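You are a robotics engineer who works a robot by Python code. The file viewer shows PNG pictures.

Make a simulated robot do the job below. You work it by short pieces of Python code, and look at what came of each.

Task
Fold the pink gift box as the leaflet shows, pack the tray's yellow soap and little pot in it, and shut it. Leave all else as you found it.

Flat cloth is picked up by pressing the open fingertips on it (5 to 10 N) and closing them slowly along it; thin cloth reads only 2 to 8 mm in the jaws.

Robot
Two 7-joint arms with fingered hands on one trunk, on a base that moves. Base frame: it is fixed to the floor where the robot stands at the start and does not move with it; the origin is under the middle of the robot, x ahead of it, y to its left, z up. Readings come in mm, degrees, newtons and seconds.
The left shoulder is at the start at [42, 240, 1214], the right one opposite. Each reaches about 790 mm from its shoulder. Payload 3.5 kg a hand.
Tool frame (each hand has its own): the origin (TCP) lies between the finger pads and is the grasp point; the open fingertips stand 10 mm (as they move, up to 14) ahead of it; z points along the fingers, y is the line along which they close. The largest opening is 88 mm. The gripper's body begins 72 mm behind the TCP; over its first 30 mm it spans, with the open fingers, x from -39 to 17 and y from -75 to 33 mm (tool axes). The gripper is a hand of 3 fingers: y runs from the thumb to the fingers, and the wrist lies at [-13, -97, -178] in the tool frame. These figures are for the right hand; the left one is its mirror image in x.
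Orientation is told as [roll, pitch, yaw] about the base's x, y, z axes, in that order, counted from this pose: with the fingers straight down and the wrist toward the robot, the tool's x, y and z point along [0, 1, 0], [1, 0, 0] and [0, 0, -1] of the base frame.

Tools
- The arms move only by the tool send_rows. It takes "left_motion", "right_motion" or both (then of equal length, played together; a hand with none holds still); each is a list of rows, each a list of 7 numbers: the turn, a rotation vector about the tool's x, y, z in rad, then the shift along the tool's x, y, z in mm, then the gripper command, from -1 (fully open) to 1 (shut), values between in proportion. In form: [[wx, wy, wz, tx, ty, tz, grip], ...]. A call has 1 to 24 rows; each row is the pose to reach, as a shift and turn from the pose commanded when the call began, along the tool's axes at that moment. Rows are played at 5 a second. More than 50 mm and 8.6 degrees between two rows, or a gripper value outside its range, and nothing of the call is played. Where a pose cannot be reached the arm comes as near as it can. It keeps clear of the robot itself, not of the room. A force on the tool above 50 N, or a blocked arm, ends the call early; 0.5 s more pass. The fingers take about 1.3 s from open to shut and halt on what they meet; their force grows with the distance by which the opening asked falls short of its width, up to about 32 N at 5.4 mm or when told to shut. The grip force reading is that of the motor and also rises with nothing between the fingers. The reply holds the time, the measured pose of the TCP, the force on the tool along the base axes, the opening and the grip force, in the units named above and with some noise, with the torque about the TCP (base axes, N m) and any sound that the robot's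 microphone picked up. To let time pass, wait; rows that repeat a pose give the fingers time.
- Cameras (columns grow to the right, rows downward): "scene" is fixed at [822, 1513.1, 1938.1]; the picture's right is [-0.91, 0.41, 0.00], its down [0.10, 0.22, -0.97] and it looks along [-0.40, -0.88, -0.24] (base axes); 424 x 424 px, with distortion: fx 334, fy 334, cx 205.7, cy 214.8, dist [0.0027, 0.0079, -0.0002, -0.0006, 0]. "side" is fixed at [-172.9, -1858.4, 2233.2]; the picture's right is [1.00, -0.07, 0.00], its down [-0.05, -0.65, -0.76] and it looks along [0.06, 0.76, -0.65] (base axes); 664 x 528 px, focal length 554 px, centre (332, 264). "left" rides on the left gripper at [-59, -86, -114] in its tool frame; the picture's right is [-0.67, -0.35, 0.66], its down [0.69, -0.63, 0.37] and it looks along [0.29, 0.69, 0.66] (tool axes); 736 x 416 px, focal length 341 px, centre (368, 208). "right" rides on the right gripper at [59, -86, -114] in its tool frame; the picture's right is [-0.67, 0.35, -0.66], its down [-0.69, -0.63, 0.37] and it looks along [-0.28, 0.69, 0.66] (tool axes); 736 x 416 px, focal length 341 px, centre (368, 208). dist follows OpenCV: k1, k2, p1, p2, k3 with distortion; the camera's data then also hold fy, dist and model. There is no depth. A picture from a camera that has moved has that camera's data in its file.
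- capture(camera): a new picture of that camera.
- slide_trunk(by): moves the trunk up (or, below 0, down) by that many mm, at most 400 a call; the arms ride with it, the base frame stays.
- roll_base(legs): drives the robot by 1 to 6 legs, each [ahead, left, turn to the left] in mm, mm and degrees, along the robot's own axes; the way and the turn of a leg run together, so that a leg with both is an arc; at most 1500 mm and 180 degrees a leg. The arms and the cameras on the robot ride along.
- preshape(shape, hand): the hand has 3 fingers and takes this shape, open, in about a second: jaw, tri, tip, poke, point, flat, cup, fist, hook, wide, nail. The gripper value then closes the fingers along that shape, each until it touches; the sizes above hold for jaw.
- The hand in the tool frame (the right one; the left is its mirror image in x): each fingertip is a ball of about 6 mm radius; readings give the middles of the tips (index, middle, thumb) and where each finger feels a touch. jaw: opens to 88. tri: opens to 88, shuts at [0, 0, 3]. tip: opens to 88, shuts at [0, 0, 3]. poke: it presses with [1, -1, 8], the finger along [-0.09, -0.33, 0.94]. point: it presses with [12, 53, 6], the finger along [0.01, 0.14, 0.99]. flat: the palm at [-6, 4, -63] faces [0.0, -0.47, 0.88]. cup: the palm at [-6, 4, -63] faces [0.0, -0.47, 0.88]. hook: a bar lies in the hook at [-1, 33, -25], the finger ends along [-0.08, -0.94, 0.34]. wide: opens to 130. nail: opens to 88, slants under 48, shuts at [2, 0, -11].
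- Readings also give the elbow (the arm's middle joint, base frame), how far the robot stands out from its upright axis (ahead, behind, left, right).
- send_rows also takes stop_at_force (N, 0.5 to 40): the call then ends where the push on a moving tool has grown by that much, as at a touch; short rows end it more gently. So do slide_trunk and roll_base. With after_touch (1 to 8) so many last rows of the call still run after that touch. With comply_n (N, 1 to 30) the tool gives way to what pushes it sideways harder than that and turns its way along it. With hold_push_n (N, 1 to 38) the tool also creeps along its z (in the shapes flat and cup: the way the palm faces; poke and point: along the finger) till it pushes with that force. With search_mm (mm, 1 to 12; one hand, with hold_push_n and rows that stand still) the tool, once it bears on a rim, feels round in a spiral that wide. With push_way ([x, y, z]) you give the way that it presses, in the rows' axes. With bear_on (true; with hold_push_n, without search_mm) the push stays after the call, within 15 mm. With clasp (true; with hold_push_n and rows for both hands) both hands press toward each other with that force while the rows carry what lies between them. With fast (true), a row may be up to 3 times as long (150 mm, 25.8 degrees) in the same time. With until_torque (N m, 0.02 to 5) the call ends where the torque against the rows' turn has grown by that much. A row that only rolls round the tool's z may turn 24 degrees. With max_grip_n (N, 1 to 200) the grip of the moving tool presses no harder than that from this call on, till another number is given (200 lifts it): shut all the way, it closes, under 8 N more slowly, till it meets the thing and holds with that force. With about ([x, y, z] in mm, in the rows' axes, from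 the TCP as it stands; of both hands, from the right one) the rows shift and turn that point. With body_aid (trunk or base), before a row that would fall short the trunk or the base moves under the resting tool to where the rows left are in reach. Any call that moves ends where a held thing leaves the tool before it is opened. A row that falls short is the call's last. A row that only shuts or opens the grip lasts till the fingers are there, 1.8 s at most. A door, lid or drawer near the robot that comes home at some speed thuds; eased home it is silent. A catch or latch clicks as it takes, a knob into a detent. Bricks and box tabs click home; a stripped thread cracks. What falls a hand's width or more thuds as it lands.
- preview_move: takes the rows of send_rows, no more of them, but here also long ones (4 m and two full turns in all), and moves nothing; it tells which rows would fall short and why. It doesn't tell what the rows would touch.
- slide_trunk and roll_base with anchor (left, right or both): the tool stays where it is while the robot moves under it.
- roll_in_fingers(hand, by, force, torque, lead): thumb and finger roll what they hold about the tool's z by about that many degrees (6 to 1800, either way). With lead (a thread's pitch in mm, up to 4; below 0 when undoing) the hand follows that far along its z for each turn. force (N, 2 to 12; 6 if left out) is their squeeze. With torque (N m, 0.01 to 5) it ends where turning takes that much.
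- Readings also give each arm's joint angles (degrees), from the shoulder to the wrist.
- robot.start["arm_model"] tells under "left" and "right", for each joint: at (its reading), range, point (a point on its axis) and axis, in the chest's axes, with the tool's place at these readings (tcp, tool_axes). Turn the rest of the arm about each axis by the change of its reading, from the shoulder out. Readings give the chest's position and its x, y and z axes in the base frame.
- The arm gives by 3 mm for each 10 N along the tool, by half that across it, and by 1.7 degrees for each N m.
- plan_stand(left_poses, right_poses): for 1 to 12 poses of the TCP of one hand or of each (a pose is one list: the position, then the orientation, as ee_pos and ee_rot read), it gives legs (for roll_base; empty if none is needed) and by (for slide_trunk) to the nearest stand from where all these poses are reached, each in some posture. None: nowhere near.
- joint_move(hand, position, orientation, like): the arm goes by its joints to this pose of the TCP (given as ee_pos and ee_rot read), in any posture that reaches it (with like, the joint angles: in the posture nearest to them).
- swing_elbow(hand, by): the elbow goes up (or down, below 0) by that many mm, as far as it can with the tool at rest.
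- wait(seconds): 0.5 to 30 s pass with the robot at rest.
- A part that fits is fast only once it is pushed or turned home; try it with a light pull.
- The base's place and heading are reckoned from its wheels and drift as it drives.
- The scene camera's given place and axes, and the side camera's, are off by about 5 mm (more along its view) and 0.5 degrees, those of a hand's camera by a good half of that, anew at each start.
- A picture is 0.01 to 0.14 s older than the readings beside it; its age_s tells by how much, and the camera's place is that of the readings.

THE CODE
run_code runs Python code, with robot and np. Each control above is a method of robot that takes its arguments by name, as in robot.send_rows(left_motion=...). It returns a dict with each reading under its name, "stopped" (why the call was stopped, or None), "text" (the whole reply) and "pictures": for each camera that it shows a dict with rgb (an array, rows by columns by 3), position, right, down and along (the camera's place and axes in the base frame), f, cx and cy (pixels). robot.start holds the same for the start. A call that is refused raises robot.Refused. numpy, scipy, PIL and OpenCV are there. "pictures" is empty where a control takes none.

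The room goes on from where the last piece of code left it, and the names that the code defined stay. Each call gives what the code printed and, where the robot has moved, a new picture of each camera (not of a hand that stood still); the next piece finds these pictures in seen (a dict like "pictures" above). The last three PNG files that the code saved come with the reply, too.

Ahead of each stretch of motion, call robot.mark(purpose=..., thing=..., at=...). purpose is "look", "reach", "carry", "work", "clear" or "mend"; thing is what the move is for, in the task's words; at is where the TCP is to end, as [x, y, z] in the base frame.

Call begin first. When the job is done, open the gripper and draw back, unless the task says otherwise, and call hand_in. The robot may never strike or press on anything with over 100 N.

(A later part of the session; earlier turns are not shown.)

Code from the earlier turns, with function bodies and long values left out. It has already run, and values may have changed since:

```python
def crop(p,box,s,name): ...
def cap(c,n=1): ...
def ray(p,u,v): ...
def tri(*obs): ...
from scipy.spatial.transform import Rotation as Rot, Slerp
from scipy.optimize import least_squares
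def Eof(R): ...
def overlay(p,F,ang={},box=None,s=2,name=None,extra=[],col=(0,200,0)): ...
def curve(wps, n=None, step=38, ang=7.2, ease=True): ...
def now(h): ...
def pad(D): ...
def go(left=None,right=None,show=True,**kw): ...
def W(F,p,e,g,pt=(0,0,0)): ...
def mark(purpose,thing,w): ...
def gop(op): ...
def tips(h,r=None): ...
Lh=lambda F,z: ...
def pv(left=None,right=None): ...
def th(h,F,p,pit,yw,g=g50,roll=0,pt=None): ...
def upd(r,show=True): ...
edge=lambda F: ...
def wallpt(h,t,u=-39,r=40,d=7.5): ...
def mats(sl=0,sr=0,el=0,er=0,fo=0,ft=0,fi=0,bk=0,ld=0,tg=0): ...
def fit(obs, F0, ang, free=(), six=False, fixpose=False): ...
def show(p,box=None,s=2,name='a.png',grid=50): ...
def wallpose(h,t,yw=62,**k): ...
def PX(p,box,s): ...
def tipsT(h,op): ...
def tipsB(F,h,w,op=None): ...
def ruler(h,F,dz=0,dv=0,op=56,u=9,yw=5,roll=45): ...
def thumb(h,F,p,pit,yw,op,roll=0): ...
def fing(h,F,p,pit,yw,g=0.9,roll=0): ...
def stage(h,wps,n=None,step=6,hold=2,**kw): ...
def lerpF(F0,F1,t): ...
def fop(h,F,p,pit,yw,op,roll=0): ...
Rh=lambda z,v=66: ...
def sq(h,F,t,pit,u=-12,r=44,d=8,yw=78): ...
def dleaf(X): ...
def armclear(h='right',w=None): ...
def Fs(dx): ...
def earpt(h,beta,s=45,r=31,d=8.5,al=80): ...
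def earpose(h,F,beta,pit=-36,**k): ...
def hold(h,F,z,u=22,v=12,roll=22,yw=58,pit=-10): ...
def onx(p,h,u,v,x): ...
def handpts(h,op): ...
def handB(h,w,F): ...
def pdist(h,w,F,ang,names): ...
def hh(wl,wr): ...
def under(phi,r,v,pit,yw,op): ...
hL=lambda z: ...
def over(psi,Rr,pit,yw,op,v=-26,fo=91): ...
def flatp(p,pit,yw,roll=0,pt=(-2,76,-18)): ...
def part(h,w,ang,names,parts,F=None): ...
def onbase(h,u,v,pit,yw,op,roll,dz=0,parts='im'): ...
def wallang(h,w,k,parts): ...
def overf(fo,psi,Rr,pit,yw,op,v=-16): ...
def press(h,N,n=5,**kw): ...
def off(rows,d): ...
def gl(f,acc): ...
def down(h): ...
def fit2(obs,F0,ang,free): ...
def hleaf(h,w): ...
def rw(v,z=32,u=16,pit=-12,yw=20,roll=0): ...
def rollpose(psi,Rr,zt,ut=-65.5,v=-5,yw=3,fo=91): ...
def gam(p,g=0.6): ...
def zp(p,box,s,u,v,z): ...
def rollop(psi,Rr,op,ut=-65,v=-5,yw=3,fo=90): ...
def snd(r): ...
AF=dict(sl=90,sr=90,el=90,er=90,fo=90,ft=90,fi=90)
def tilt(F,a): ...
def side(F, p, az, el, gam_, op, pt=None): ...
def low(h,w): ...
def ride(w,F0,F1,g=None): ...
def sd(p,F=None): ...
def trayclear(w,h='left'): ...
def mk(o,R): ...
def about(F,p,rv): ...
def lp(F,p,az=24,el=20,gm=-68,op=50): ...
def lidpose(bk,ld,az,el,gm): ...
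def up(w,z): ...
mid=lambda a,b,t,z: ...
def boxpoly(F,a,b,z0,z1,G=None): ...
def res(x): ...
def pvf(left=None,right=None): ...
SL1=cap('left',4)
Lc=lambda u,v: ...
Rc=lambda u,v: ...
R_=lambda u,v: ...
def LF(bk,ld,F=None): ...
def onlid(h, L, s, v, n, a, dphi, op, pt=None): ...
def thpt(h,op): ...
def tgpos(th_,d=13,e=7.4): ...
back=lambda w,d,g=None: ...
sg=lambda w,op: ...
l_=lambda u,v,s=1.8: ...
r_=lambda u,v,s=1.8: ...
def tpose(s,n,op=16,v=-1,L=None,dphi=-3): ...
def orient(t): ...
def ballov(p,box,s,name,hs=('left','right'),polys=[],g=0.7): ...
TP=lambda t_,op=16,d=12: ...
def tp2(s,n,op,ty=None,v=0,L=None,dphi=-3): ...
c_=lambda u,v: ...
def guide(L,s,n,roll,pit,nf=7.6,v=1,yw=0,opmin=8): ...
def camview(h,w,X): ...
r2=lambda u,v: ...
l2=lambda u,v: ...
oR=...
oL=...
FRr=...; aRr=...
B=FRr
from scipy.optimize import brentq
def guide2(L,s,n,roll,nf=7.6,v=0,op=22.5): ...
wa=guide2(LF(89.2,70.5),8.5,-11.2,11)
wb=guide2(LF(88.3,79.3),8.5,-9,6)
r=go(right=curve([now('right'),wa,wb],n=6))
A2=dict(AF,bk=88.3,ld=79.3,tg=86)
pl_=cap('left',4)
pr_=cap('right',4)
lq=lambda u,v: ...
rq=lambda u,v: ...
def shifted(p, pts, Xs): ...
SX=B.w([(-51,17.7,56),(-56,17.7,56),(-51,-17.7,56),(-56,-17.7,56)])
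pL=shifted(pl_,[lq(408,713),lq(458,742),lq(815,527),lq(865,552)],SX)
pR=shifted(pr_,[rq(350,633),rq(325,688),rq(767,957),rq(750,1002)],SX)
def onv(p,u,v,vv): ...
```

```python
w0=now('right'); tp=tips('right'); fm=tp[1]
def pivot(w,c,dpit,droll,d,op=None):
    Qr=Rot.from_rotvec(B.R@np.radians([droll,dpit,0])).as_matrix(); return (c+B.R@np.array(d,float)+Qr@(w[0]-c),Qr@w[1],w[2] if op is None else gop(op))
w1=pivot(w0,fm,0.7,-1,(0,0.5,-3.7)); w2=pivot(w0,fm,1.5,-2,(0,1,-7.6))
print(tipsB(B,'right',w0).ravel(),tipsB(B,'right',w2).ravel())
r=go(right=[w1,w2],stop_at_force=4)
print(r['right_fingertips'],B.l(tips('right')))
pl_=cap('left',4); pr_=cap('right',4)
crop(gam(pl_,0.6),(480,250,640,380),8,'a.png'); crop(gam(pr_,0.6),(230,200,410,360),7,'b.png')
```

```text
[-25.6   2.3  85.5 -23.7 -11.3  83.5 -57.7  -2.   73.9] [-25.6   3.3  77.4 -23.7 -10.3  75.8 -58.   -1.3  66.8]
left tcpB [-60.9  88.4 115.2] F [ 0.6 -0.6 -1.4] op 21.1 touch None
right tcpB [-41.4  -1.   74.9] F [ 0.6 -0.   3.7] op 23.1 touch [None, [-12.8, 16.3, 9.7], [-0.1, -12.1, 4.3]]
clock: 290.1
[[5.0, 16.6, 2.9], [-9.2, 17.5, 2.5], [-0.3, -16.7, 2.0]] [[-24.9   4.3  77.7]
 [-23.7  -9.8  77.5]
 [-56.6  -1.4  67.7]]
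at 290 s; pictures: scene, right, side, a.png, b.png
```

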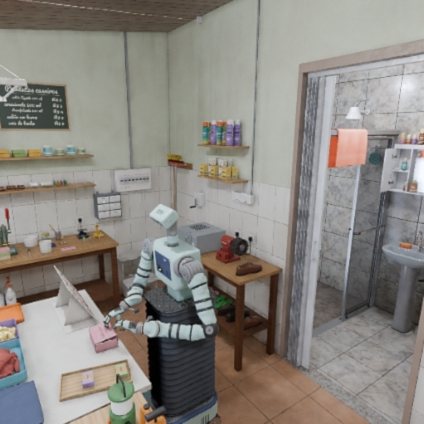

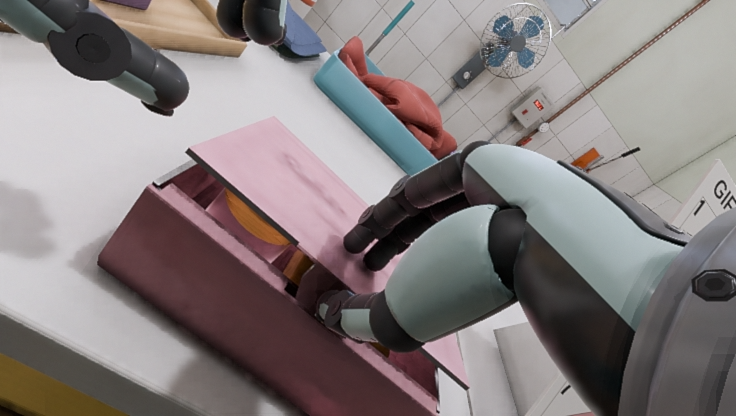

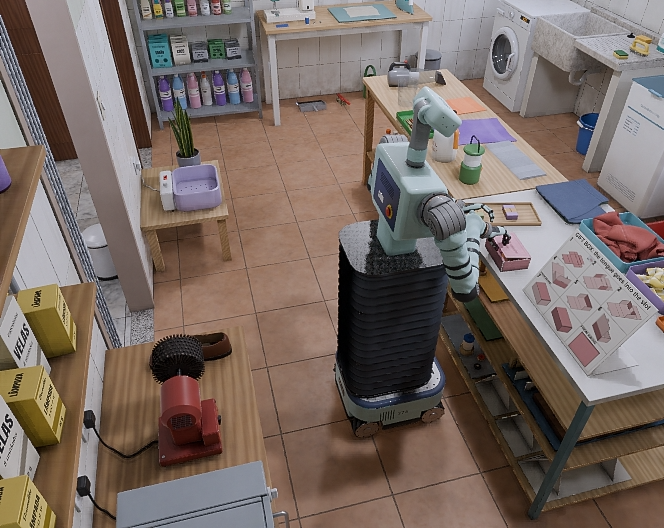

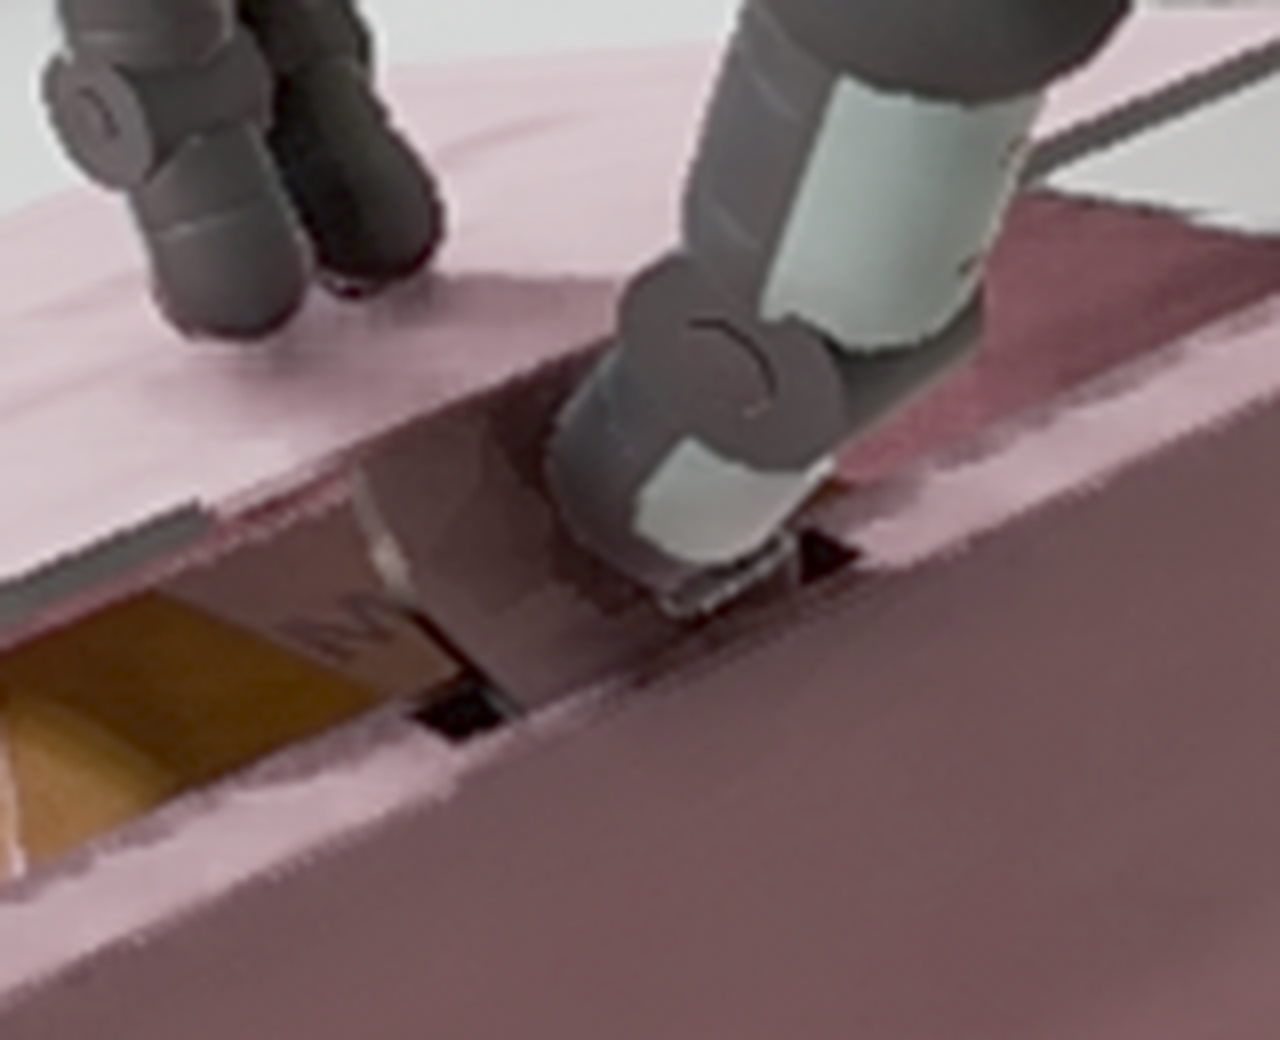

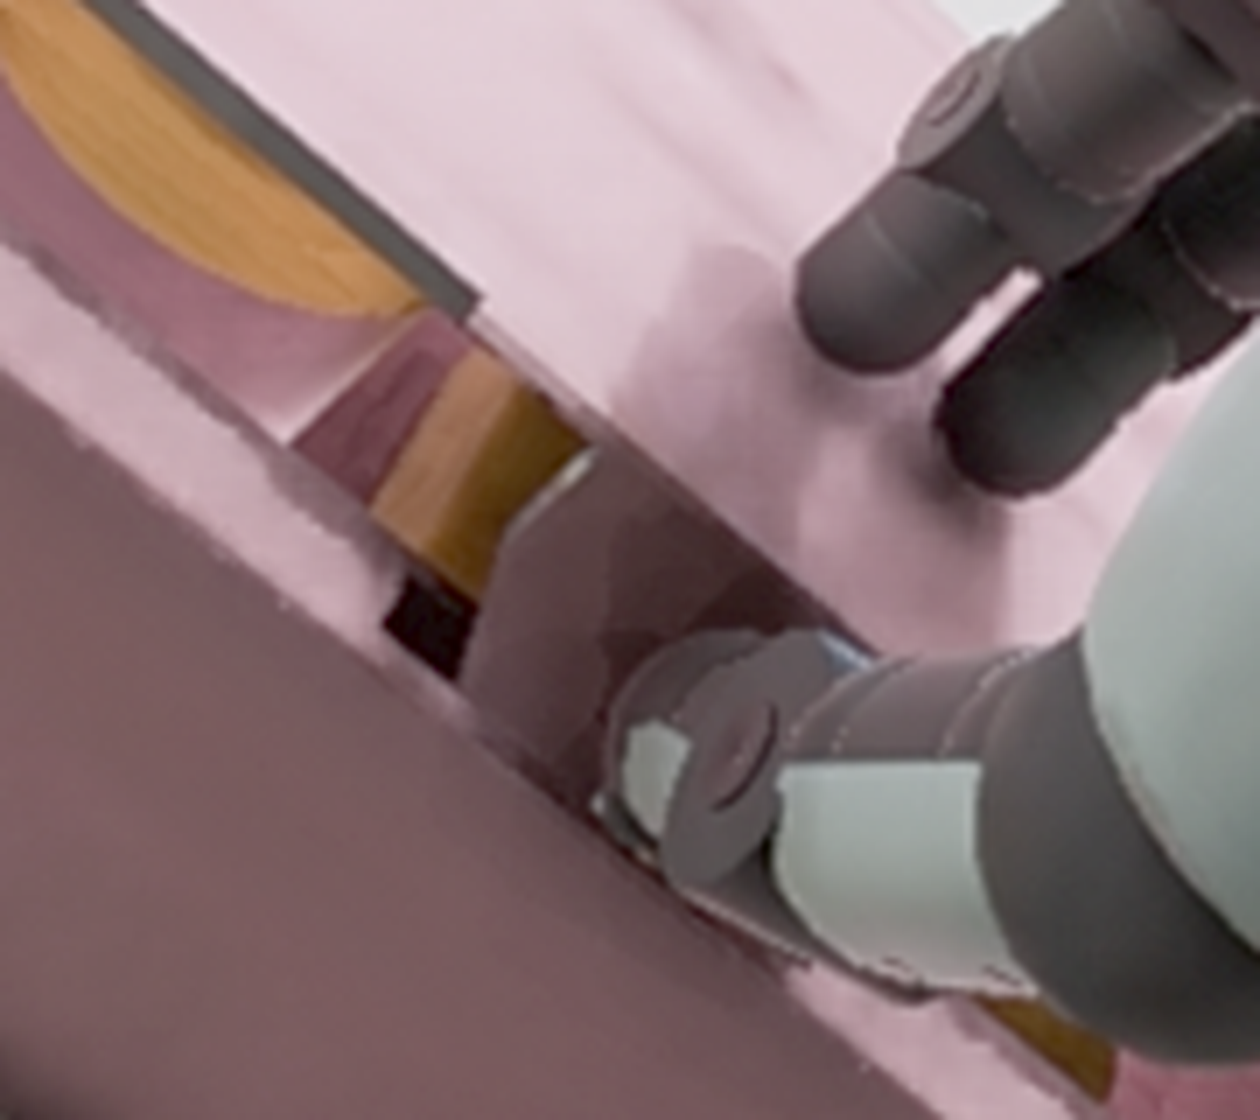

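```python
w0=now('right'); fm=tips('right')[1]
rows=[]
for dp,dr,du,dz,op in((3,-1,-0.3,-2.5,22.5),(7,-2,-2,-5,29),(11,-3,-4.2,-8,29),(13,-4,-4.8,-11,29),(13,-4,-5,-13.5,29),(13,-4,-5,-16,29)):
    w=pivot(w0,fm,dp,dr,(du,1,dz),op); rows.append(w); print(tipsB(B,'right',w).ravel(),hh(now('left'),w)[0])
mark('work','lid of the pink gift box',rows[-2])
r=go(right=rows,stop_at_force=9)
print(r['right_fingertips'],B.l(tips('right')))
pl_=cap('left',4); pr_=cap('right',4)
crop(gam(pl_,0.6),(368,200,736,416),4,'a.png'); crop(gam(pr_,0.6),(80,80,520,416),3.2,'b.png')
```

```text
[-25.1   5.   75.2 -23.4  -8.7  73.9 -58.    0.2  66.5] 55.0
[-23.6   5.1  73.2 -22.   -8.6  72.  -63.4   0.   65.6] 57.4
[-25.8   5.1  69.8 -24.2  -8.6  68.7 -66.   -0.1  65.1] 59.4
[-26.4   5.1  66.5 -24.8  -8.6  65.6 -66.8  -0.2  63.3] 56.8
[-26.6   5.1  64.  -25.   -8.6  63.1 -67.   -0.2  60.8] 55.7
[-26.6   5.1  61.5 -25.   -8.6  60.6 -67.   -0.2  58.3] 54.7
left tcpB [-61.6  88.3 115.6] F [-0.7 -0.5 -0.7] op 21.1 touch None
right tcpB [-43.2  -0.2  75.9] F [1.7 1.  4.1] op 27.3 touch [None, [-11.9, 18.8, 9.3], None]
clock: 291.5 ; stopped in row 4 (right hand): the force on the tool changed by as much as was asked; the commanded pose now lies on the row's line, as far along as the tool got
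[[5.1, 20.0, 3.6], [-8.8, 19.6, 3.2], [-0.1, -20.2, 3.4]] [[-23.    5.4  76.2]
 [-23.1  -8.5  76.2]
 [-62.4  -0.6  68.9]]
at 292 s; pictures: scene, right, side, a.png, b.png
```

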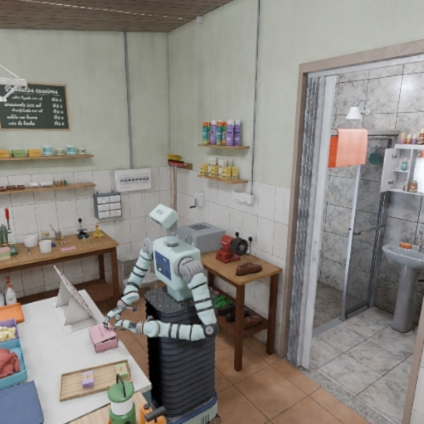

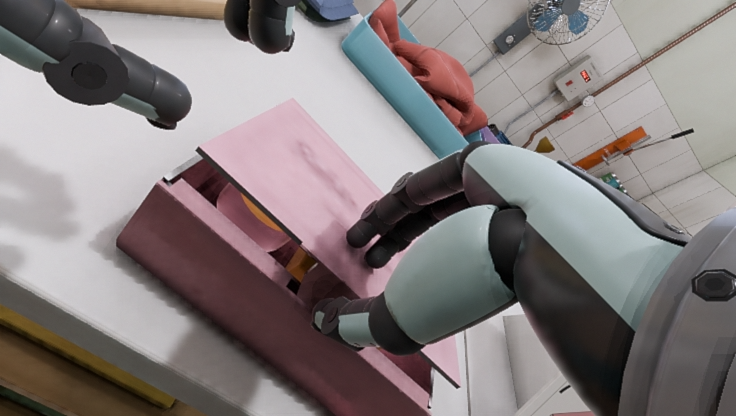

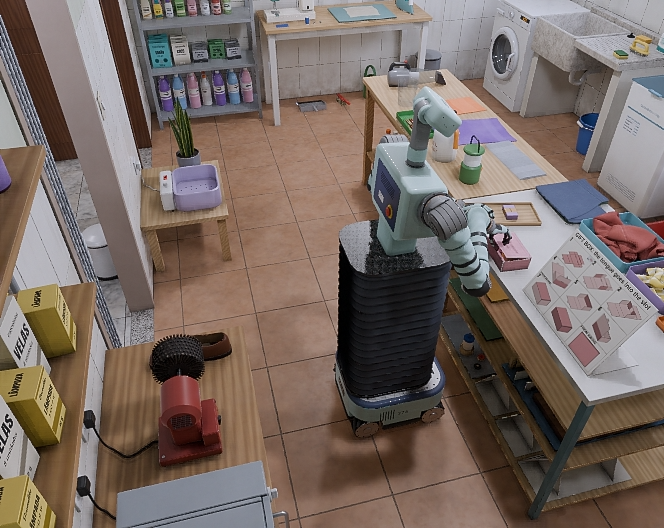

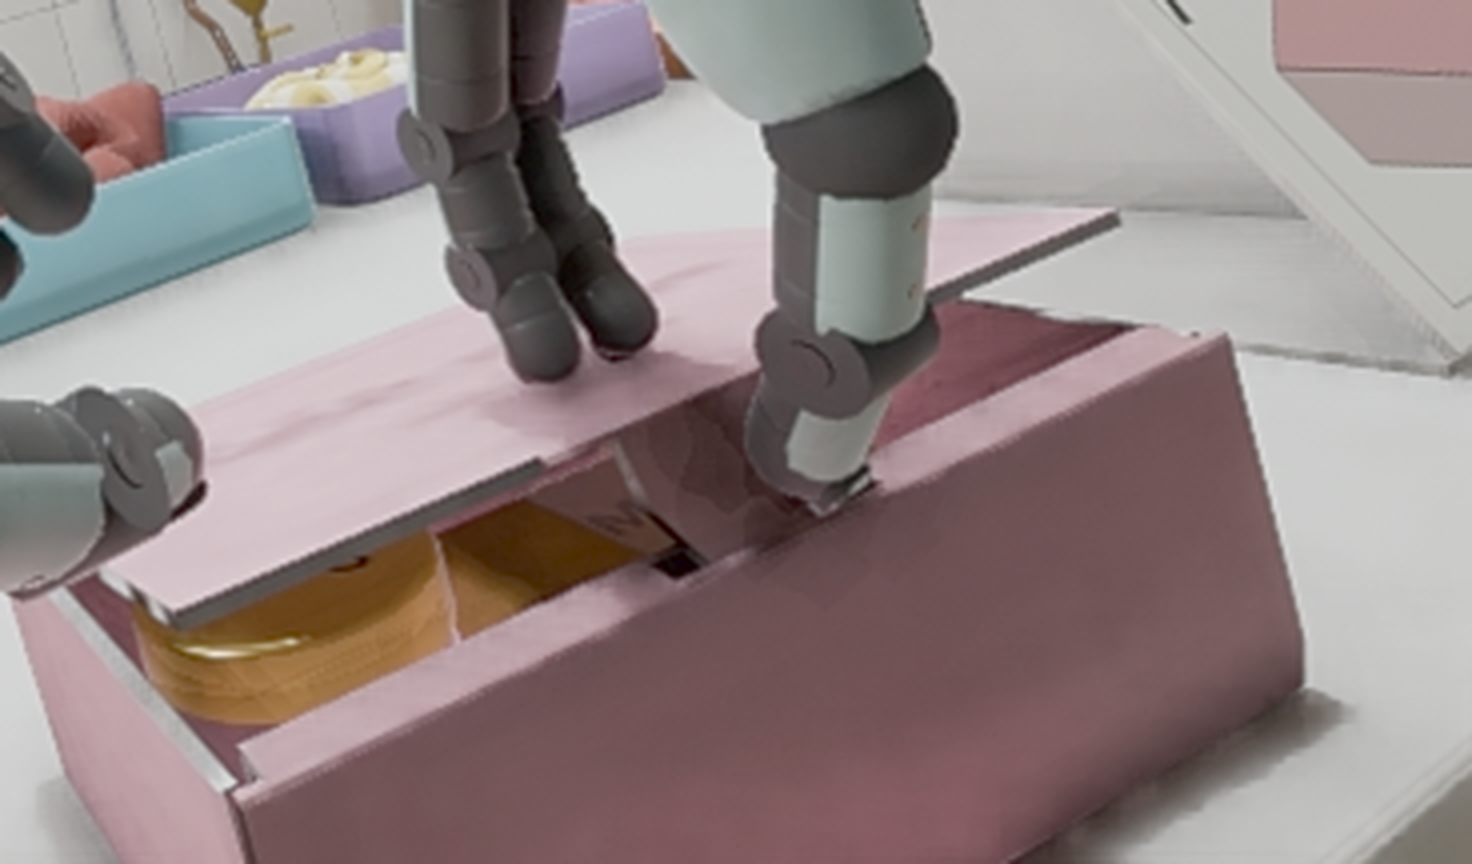

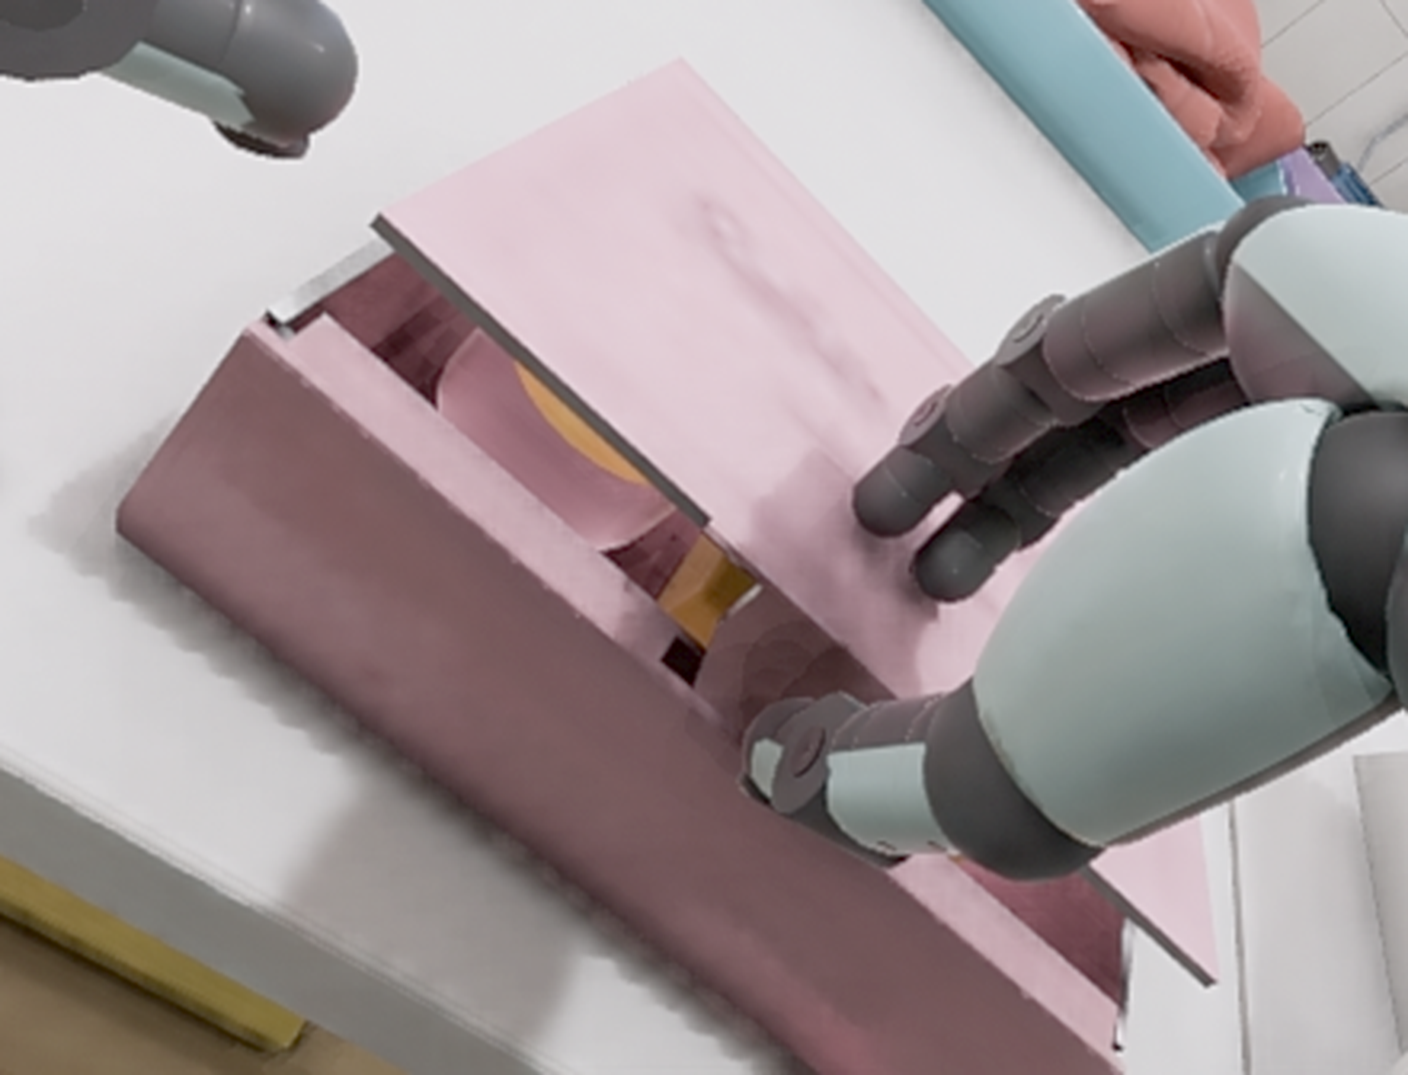

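```python
pl_=cap('left',8); pr_=cap('right',8)
def enh(p,box,s,name,lo=0,hi=130):
    a=np.clip((p['rgb'].astype(float)-lo)/(hi-lo),0,1)**0.7*255; crop(a.astype(np.uint8),box,s,name)
enh(pl_,(510,295,600,360),14,'a.png',0,140); enh(pr_,(270,245,345,320),14,'b.png',0,170)
enh(SL1,(440,245,620,395),7,'c.png',0,90)
print(Eof(B.R.T@now('right')[1]),tipsB(B,'right',now('right'),27.5))
```

```text
[  1.1 -10.6   1.2] [[-24.    5.   76.9]
 [-22.3  -8.8  75.8]
 [-62.4  -0.   70.1]]
at 292 s; pictures: a.png, b.png, c.png
```

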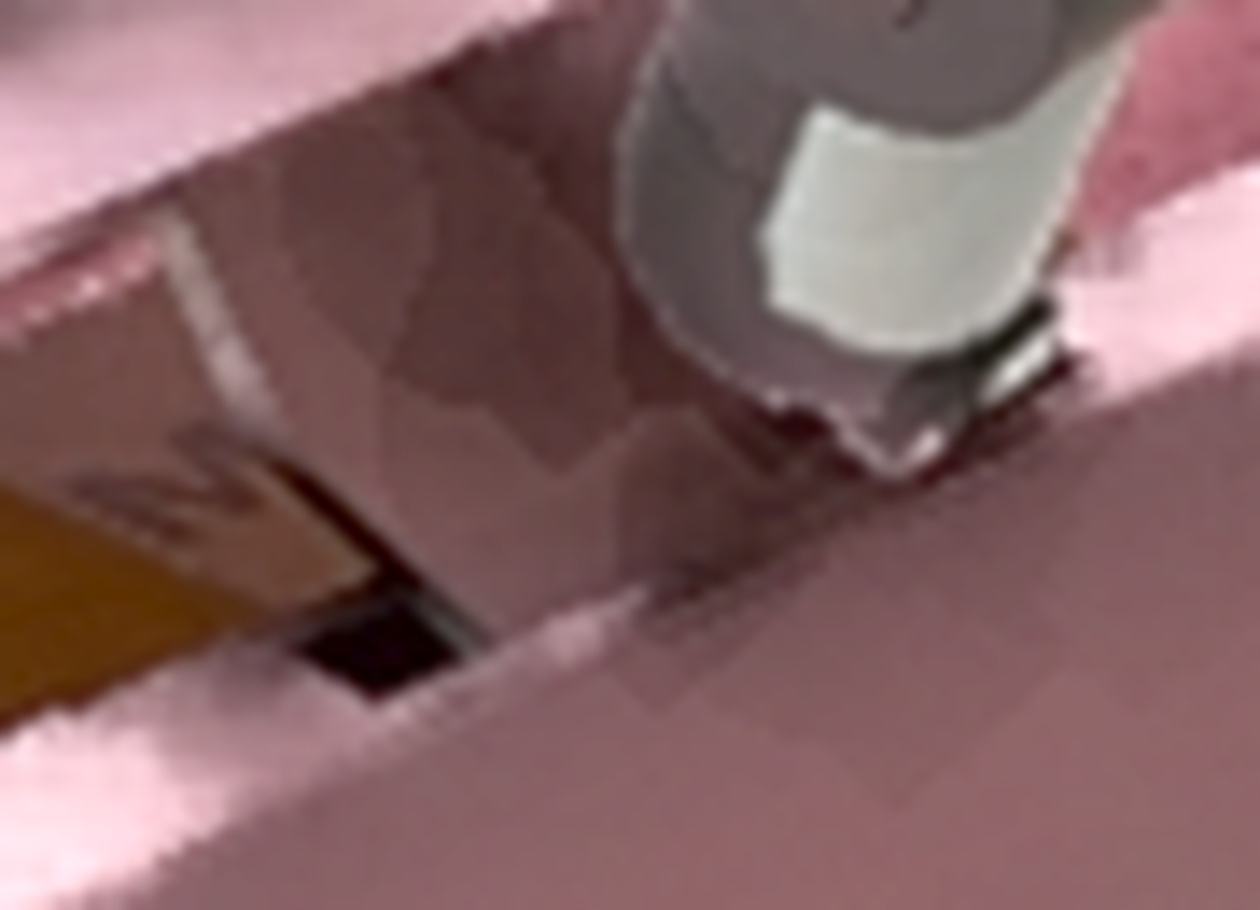

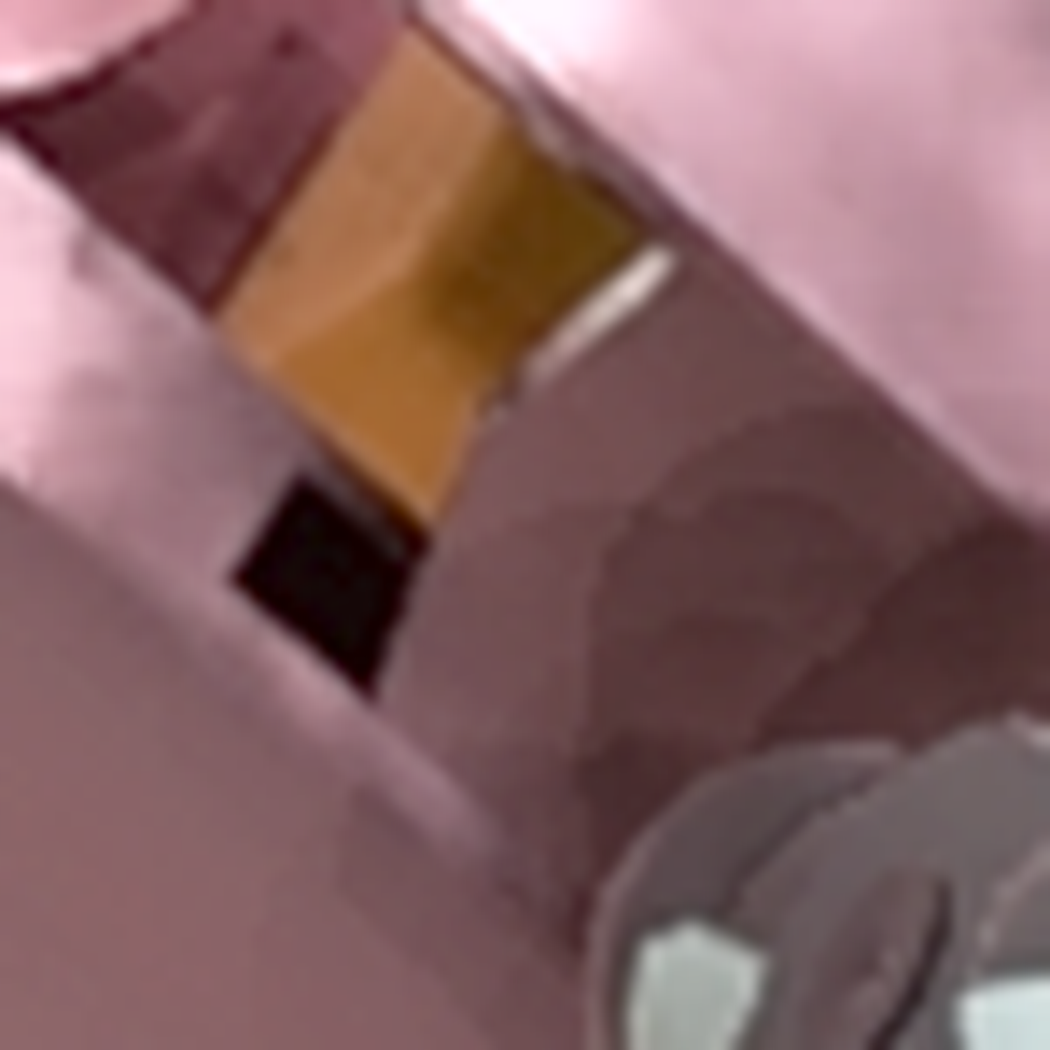

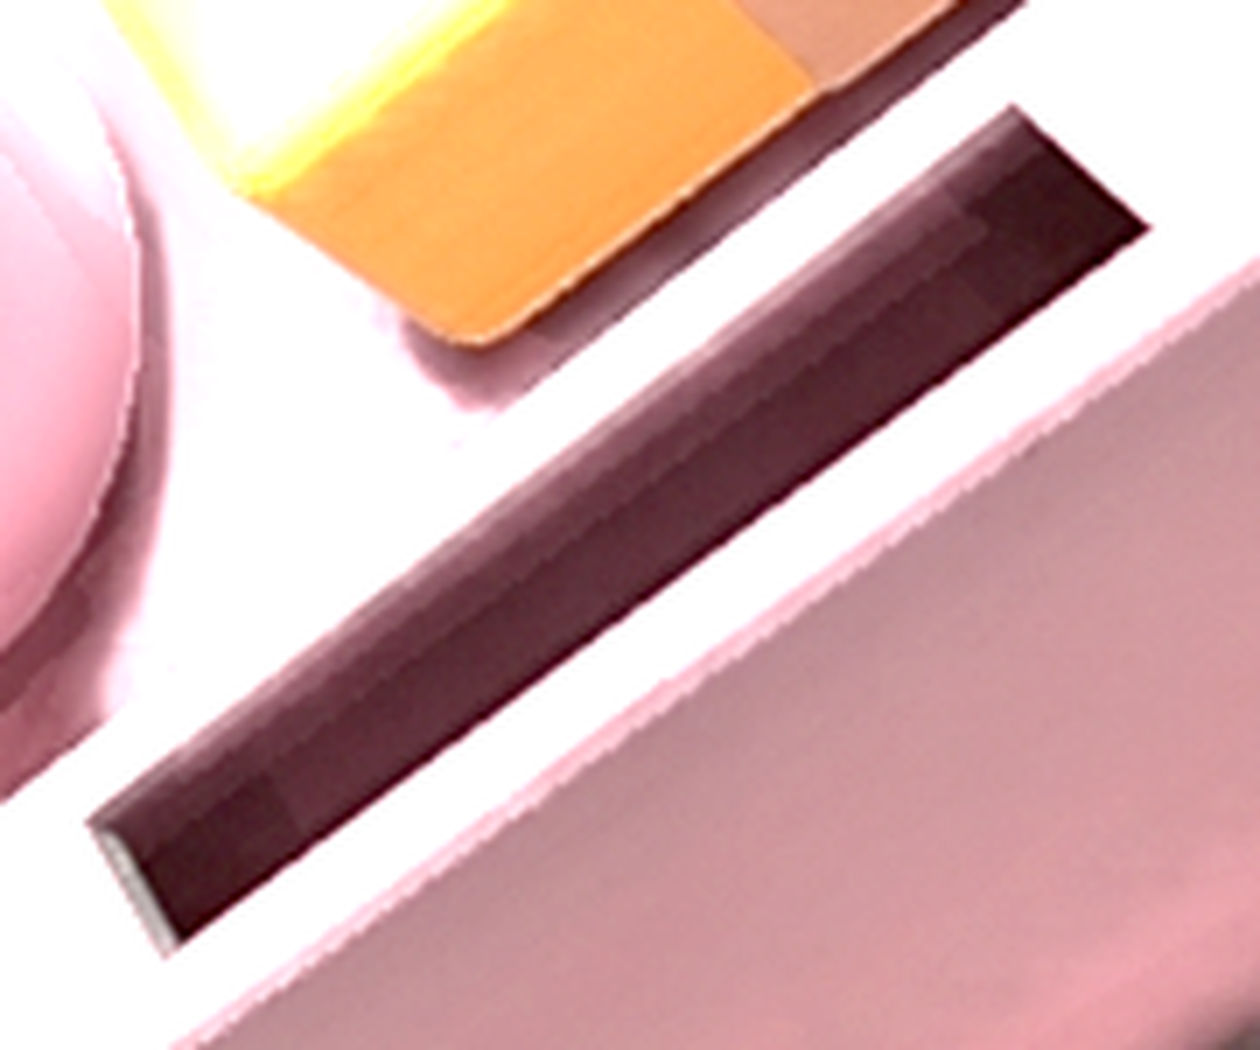

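```python
lq=lambda u,v:(pl_,510+u/14-.5,295+v/14-.5); rq=lambda u,v:(pr_,270+u/14-.5,245+v/14-.5)
def shifted2(p,pts,Xs,d0):
    def f(d):
        e=[]
        for (pp,u,v),X in zip(pts,Xs):
            o,dd=ray(pp,u,v); x=X-(o+d); e+=list(x-dd*(x@dd))
        return np.r_[e,0.03*(d-d0)]
    s=least_squares(f,d0); q=dict(p); q['position']=p['position']+s.x; print('shift',s.x@B.R,np.abs(s.fun[:-3]).max()); return q
pL=shifted2(pl_,[lq(293,655),lq(377,700)],SX[:2],B.R@[1.8,1.3,4.2]); pR=shifted2(pr_,[rq(305,472),rq(232,578)],SX[:2],B.R@[-1.8,.5,1.8])
def plane(p,a,b):
    o,d1=ray(p,*a); _,d2=ray(p,*b); n=np.cross(d1,d2); n/=np.linalg.norm(n); return n@B.R,B.l(o)
for nme,la,lb,ra,rb in(('straight',(182,205),(280,420),(678,262),(500,405)),('chamfer',(290,445),(495,640),(478,425),(375,697))):
    n1,o1=plane(pL,lq(*la)[1:],lq(*lb)[1:]); n2,o2=plane(pR,rq(*ra)[1:],rq(*rb)[1:])
    for z in(72,64,58,56,54,52):
        x=np.linalg.solve(np.array([n1,n2,[0,0,1]]),[n1@o1,n2@o2,z]); print(nme,x)
for n,a,b in(('root',(182,205),(678,262)),('corner',(285,435),(485,415))):
    X,e=tri((pL,*lq(*a)[1:]),(pR,*rq(*b)[1:])); print(n,B.l(X),e)
```

```text
shift [-0.2  2.9  5.8] 0.1708841277926325
shift [-1.2  1.6  3.1] 0.12975271500599916
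straight [-49.6  16.   72. ]
straight [-52.8  16.4  64. ]
straight [-55.2  16.7  58. ]
straight [-56.   16.8  56. ]
straight [-56.8  16.9  54. ]
straight [-57.6  17.   52. ]
chamfer [-49.3  20.   72. ]
chamfer [-52.3  15.9  64. ]
chamfer [-54.5  12.9  58. ]
chamfer [-55.2  11.9  56. ]
chamfer [-56.   10.8  54. ]
chamfer [-56.7   9.8  52. ]
root [-50.   16.3  73.4] [0.1, 0.1]
corner [-52.   16.2  64.7] [0.1, 0.1]
at 292 s; pictures: none, as the robot has not moved
```

```python
w0=now('right'); fm=tips('right')[1]
def pv2(w,c,dpit,d,op,op0=27.6):
    x=pivot(w,c,dpit,0,d,op); return (x[0]+x[1][:,1]*(op0-op)/2,x[1],x[2])
rows=[pv2(w0,fm,-5,(0,0,0),27.6),pv2(w0,fm,-10,(0,0,0),27.6),pv2(w0,fm,-10.5,(0,0,0),24),pv2(w0,fm,-10.5,(0,0,0),24)]
for w in rows: print(tipsB(B,'right',w).ravel())
mark('work','tongue of the lid',rows[-1])
r=go(right=rows,max_grip_n=10)
print(r['right_fingertips'],B.l(tips('right')),r['right_grip_force'])
pl_=cap('left',6); pr_=cap('right',6)
enh(pl_,(495,280,615,370),10,'a.png',0,170); enh(pr_,(260,235,380,345),9,'b.png',0,190)
```

```text
[-24.    5.   76.9 -22.3  -8.8  75.9 -61.7  -0.   66.7]
[-24.    5.   76.8 -22.2  -8.8  75.9 -60.8  -0.   63.4]
[-24.    5.   76.8 -22.2  -8.8  75.9 -57.3   0.   64.4]
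[-24.    5.   76.8 -22.2  -8.8  75.9 -57.3   0.   64.4]
left tcpB [-61.4  88.2 115.3] F [-0.8  0.1  0.1] op 21.1 touch None
right tcpB [-40.6  -1.   71.6] F [0.7 1.6 3.3] op 24.1 touch [None, [-12.3, 18.5, 10.4], None]
clock: 293.3
[[5.3, 17.7, 3.3], [-9.0, 18.8, 3.2], [0.1, -19.1, 2.8]] [[-23.1   4.7  74.9]
 [-21.6  -9.5  75.1]
 [-57.5  -1.2  62.2]] 0.1
at 293 s; pictures: scene, right, side, a.png, b.png
```

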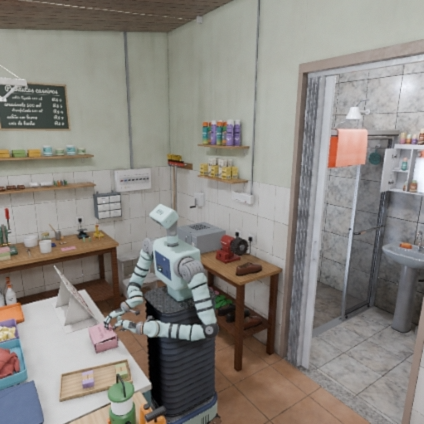

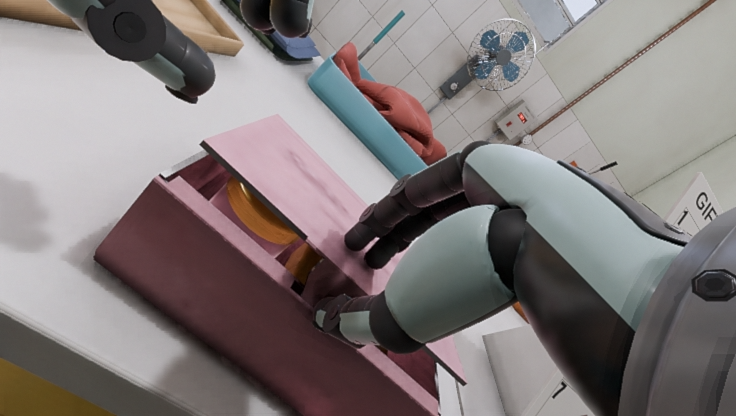

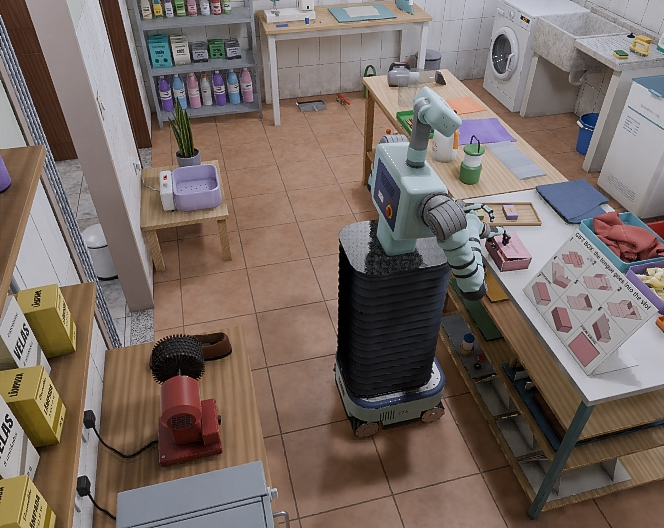

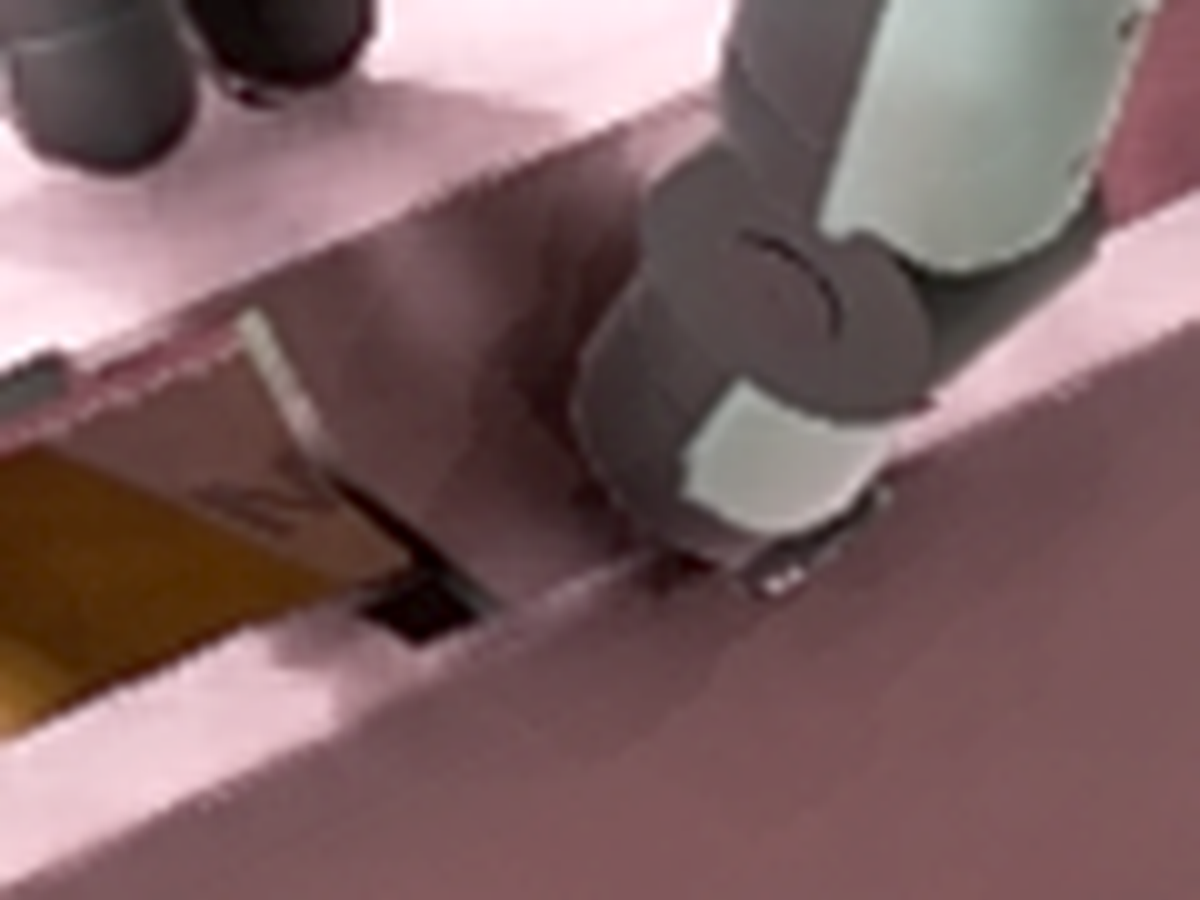

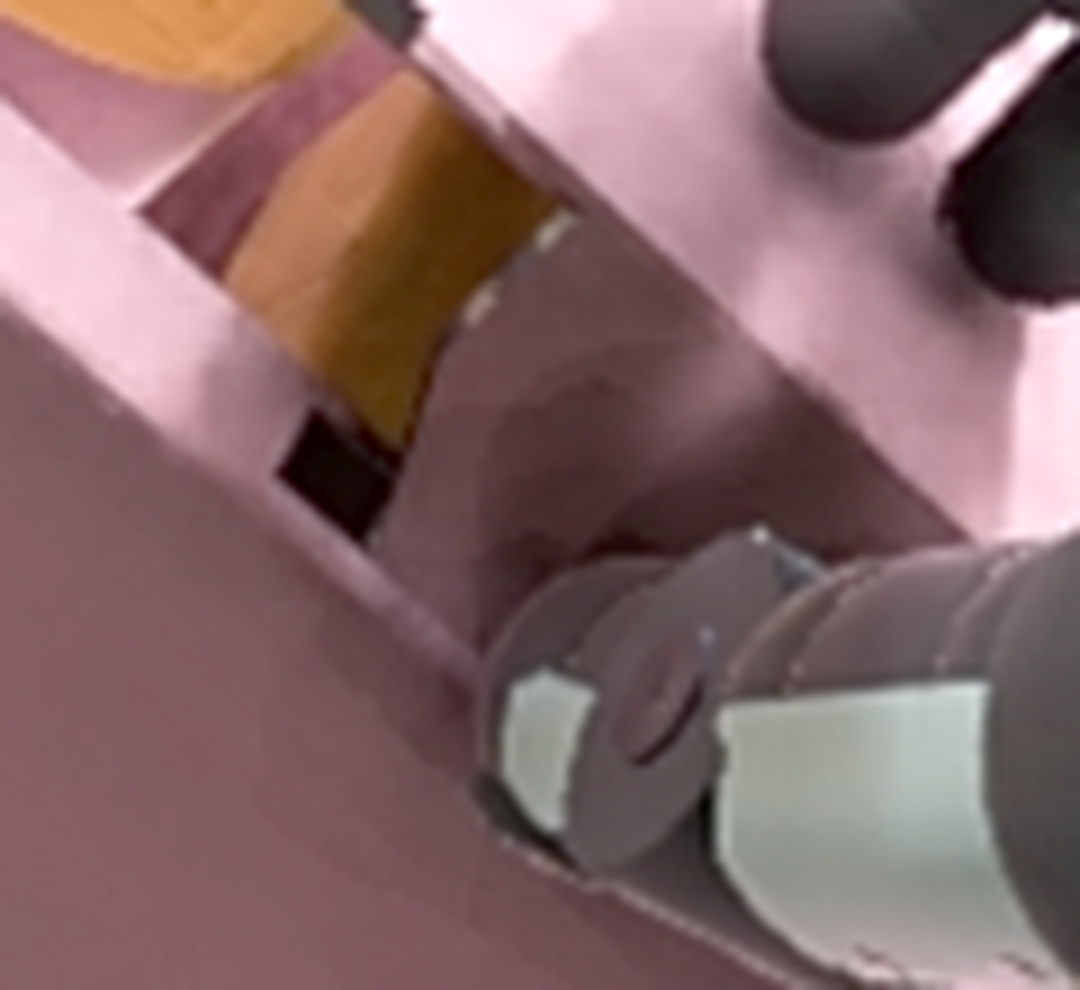

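```python
lq=lambda u,v:(pl_,495+u/10-.5,280+v/10-.5); rq=lambda u,v:(pr_,260+u/9-.5,235+v/9-.5)
pL=shifted2(pl_,[lq(357,612),lq(418,647)],SX[:2],B.R@[-0.2,2.9,5.8]); pR=shifted2(pr_,[rq(312,403),rq(272,472)],SX[:2],B.R@[-1.2,1.6,3.1])
for nme,la,lb,ra,rb in(('straight',(262,312),(335,455),(578,222),(455,335)),('chamfer',(345,470),(503,603),(445,350),(372,552))):
    n1,o1=plane(pL,lq(*la)[1:],lq(*lb)[1:]); n2,o2=plane(pR,rq(*ra)[1:],rq(*rb)[1:])
    for z in(72,64,58,56,54):
        x=np.linalg.solve(np.array([n1,n2,[0,0,1]]),[n1@o1,n2@o2,z]); print(nme,x)
for n,a,b in(('root',(262,312),(578,222)),('corner',(340,463),(450,342)),('thumb',(712,425),(612,690))):
    X,e=tri((pL,*lq(*a)[1:]),(pR,*rq(*b)[1:])); print(n,B.l(X),e)
overlay(gam(pl_,0.7),B,dict(AF,bk=88,ld=83,tg=75),box=(368,200,736,416),s=4,name='a.png'); overlay(gam(pr_,0.7),B,dict(AF,bk=88,ld=83,tg=75),box=(80,80,520,416),s=3.2,name='b.png')
```

```text
shift [-1.7  3.8  6.7] 0.17524242310643956
shift [-0.6  0.4  1.1] 0.09323604558817422
straight [-45.6  15.   72. ]
straight [-50.1  15.7  64. ]
straight [-53.5  16.2  58. ]
straight [-54.6  16.3  56. ]
straight [-55.7  16.5  54. ]
chamfer [-44.9  20.2  72. ]
chamfer [-50.  16.  64.]
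chamfer [-53.9  12.8  58. ]
chamfer [-55.1  11.8  56. ]
chamfer [-56.4  10.7  54. ]
root [-46.9  15.4  71.1] [0.3, 0.3]
corner [-50.4  15.7  63.6] [0.1, 0.1]
thumb [-62.8   2.5  64.8] [0.1, 0.1]
at 293 s; pictures: a.png, b.png
```

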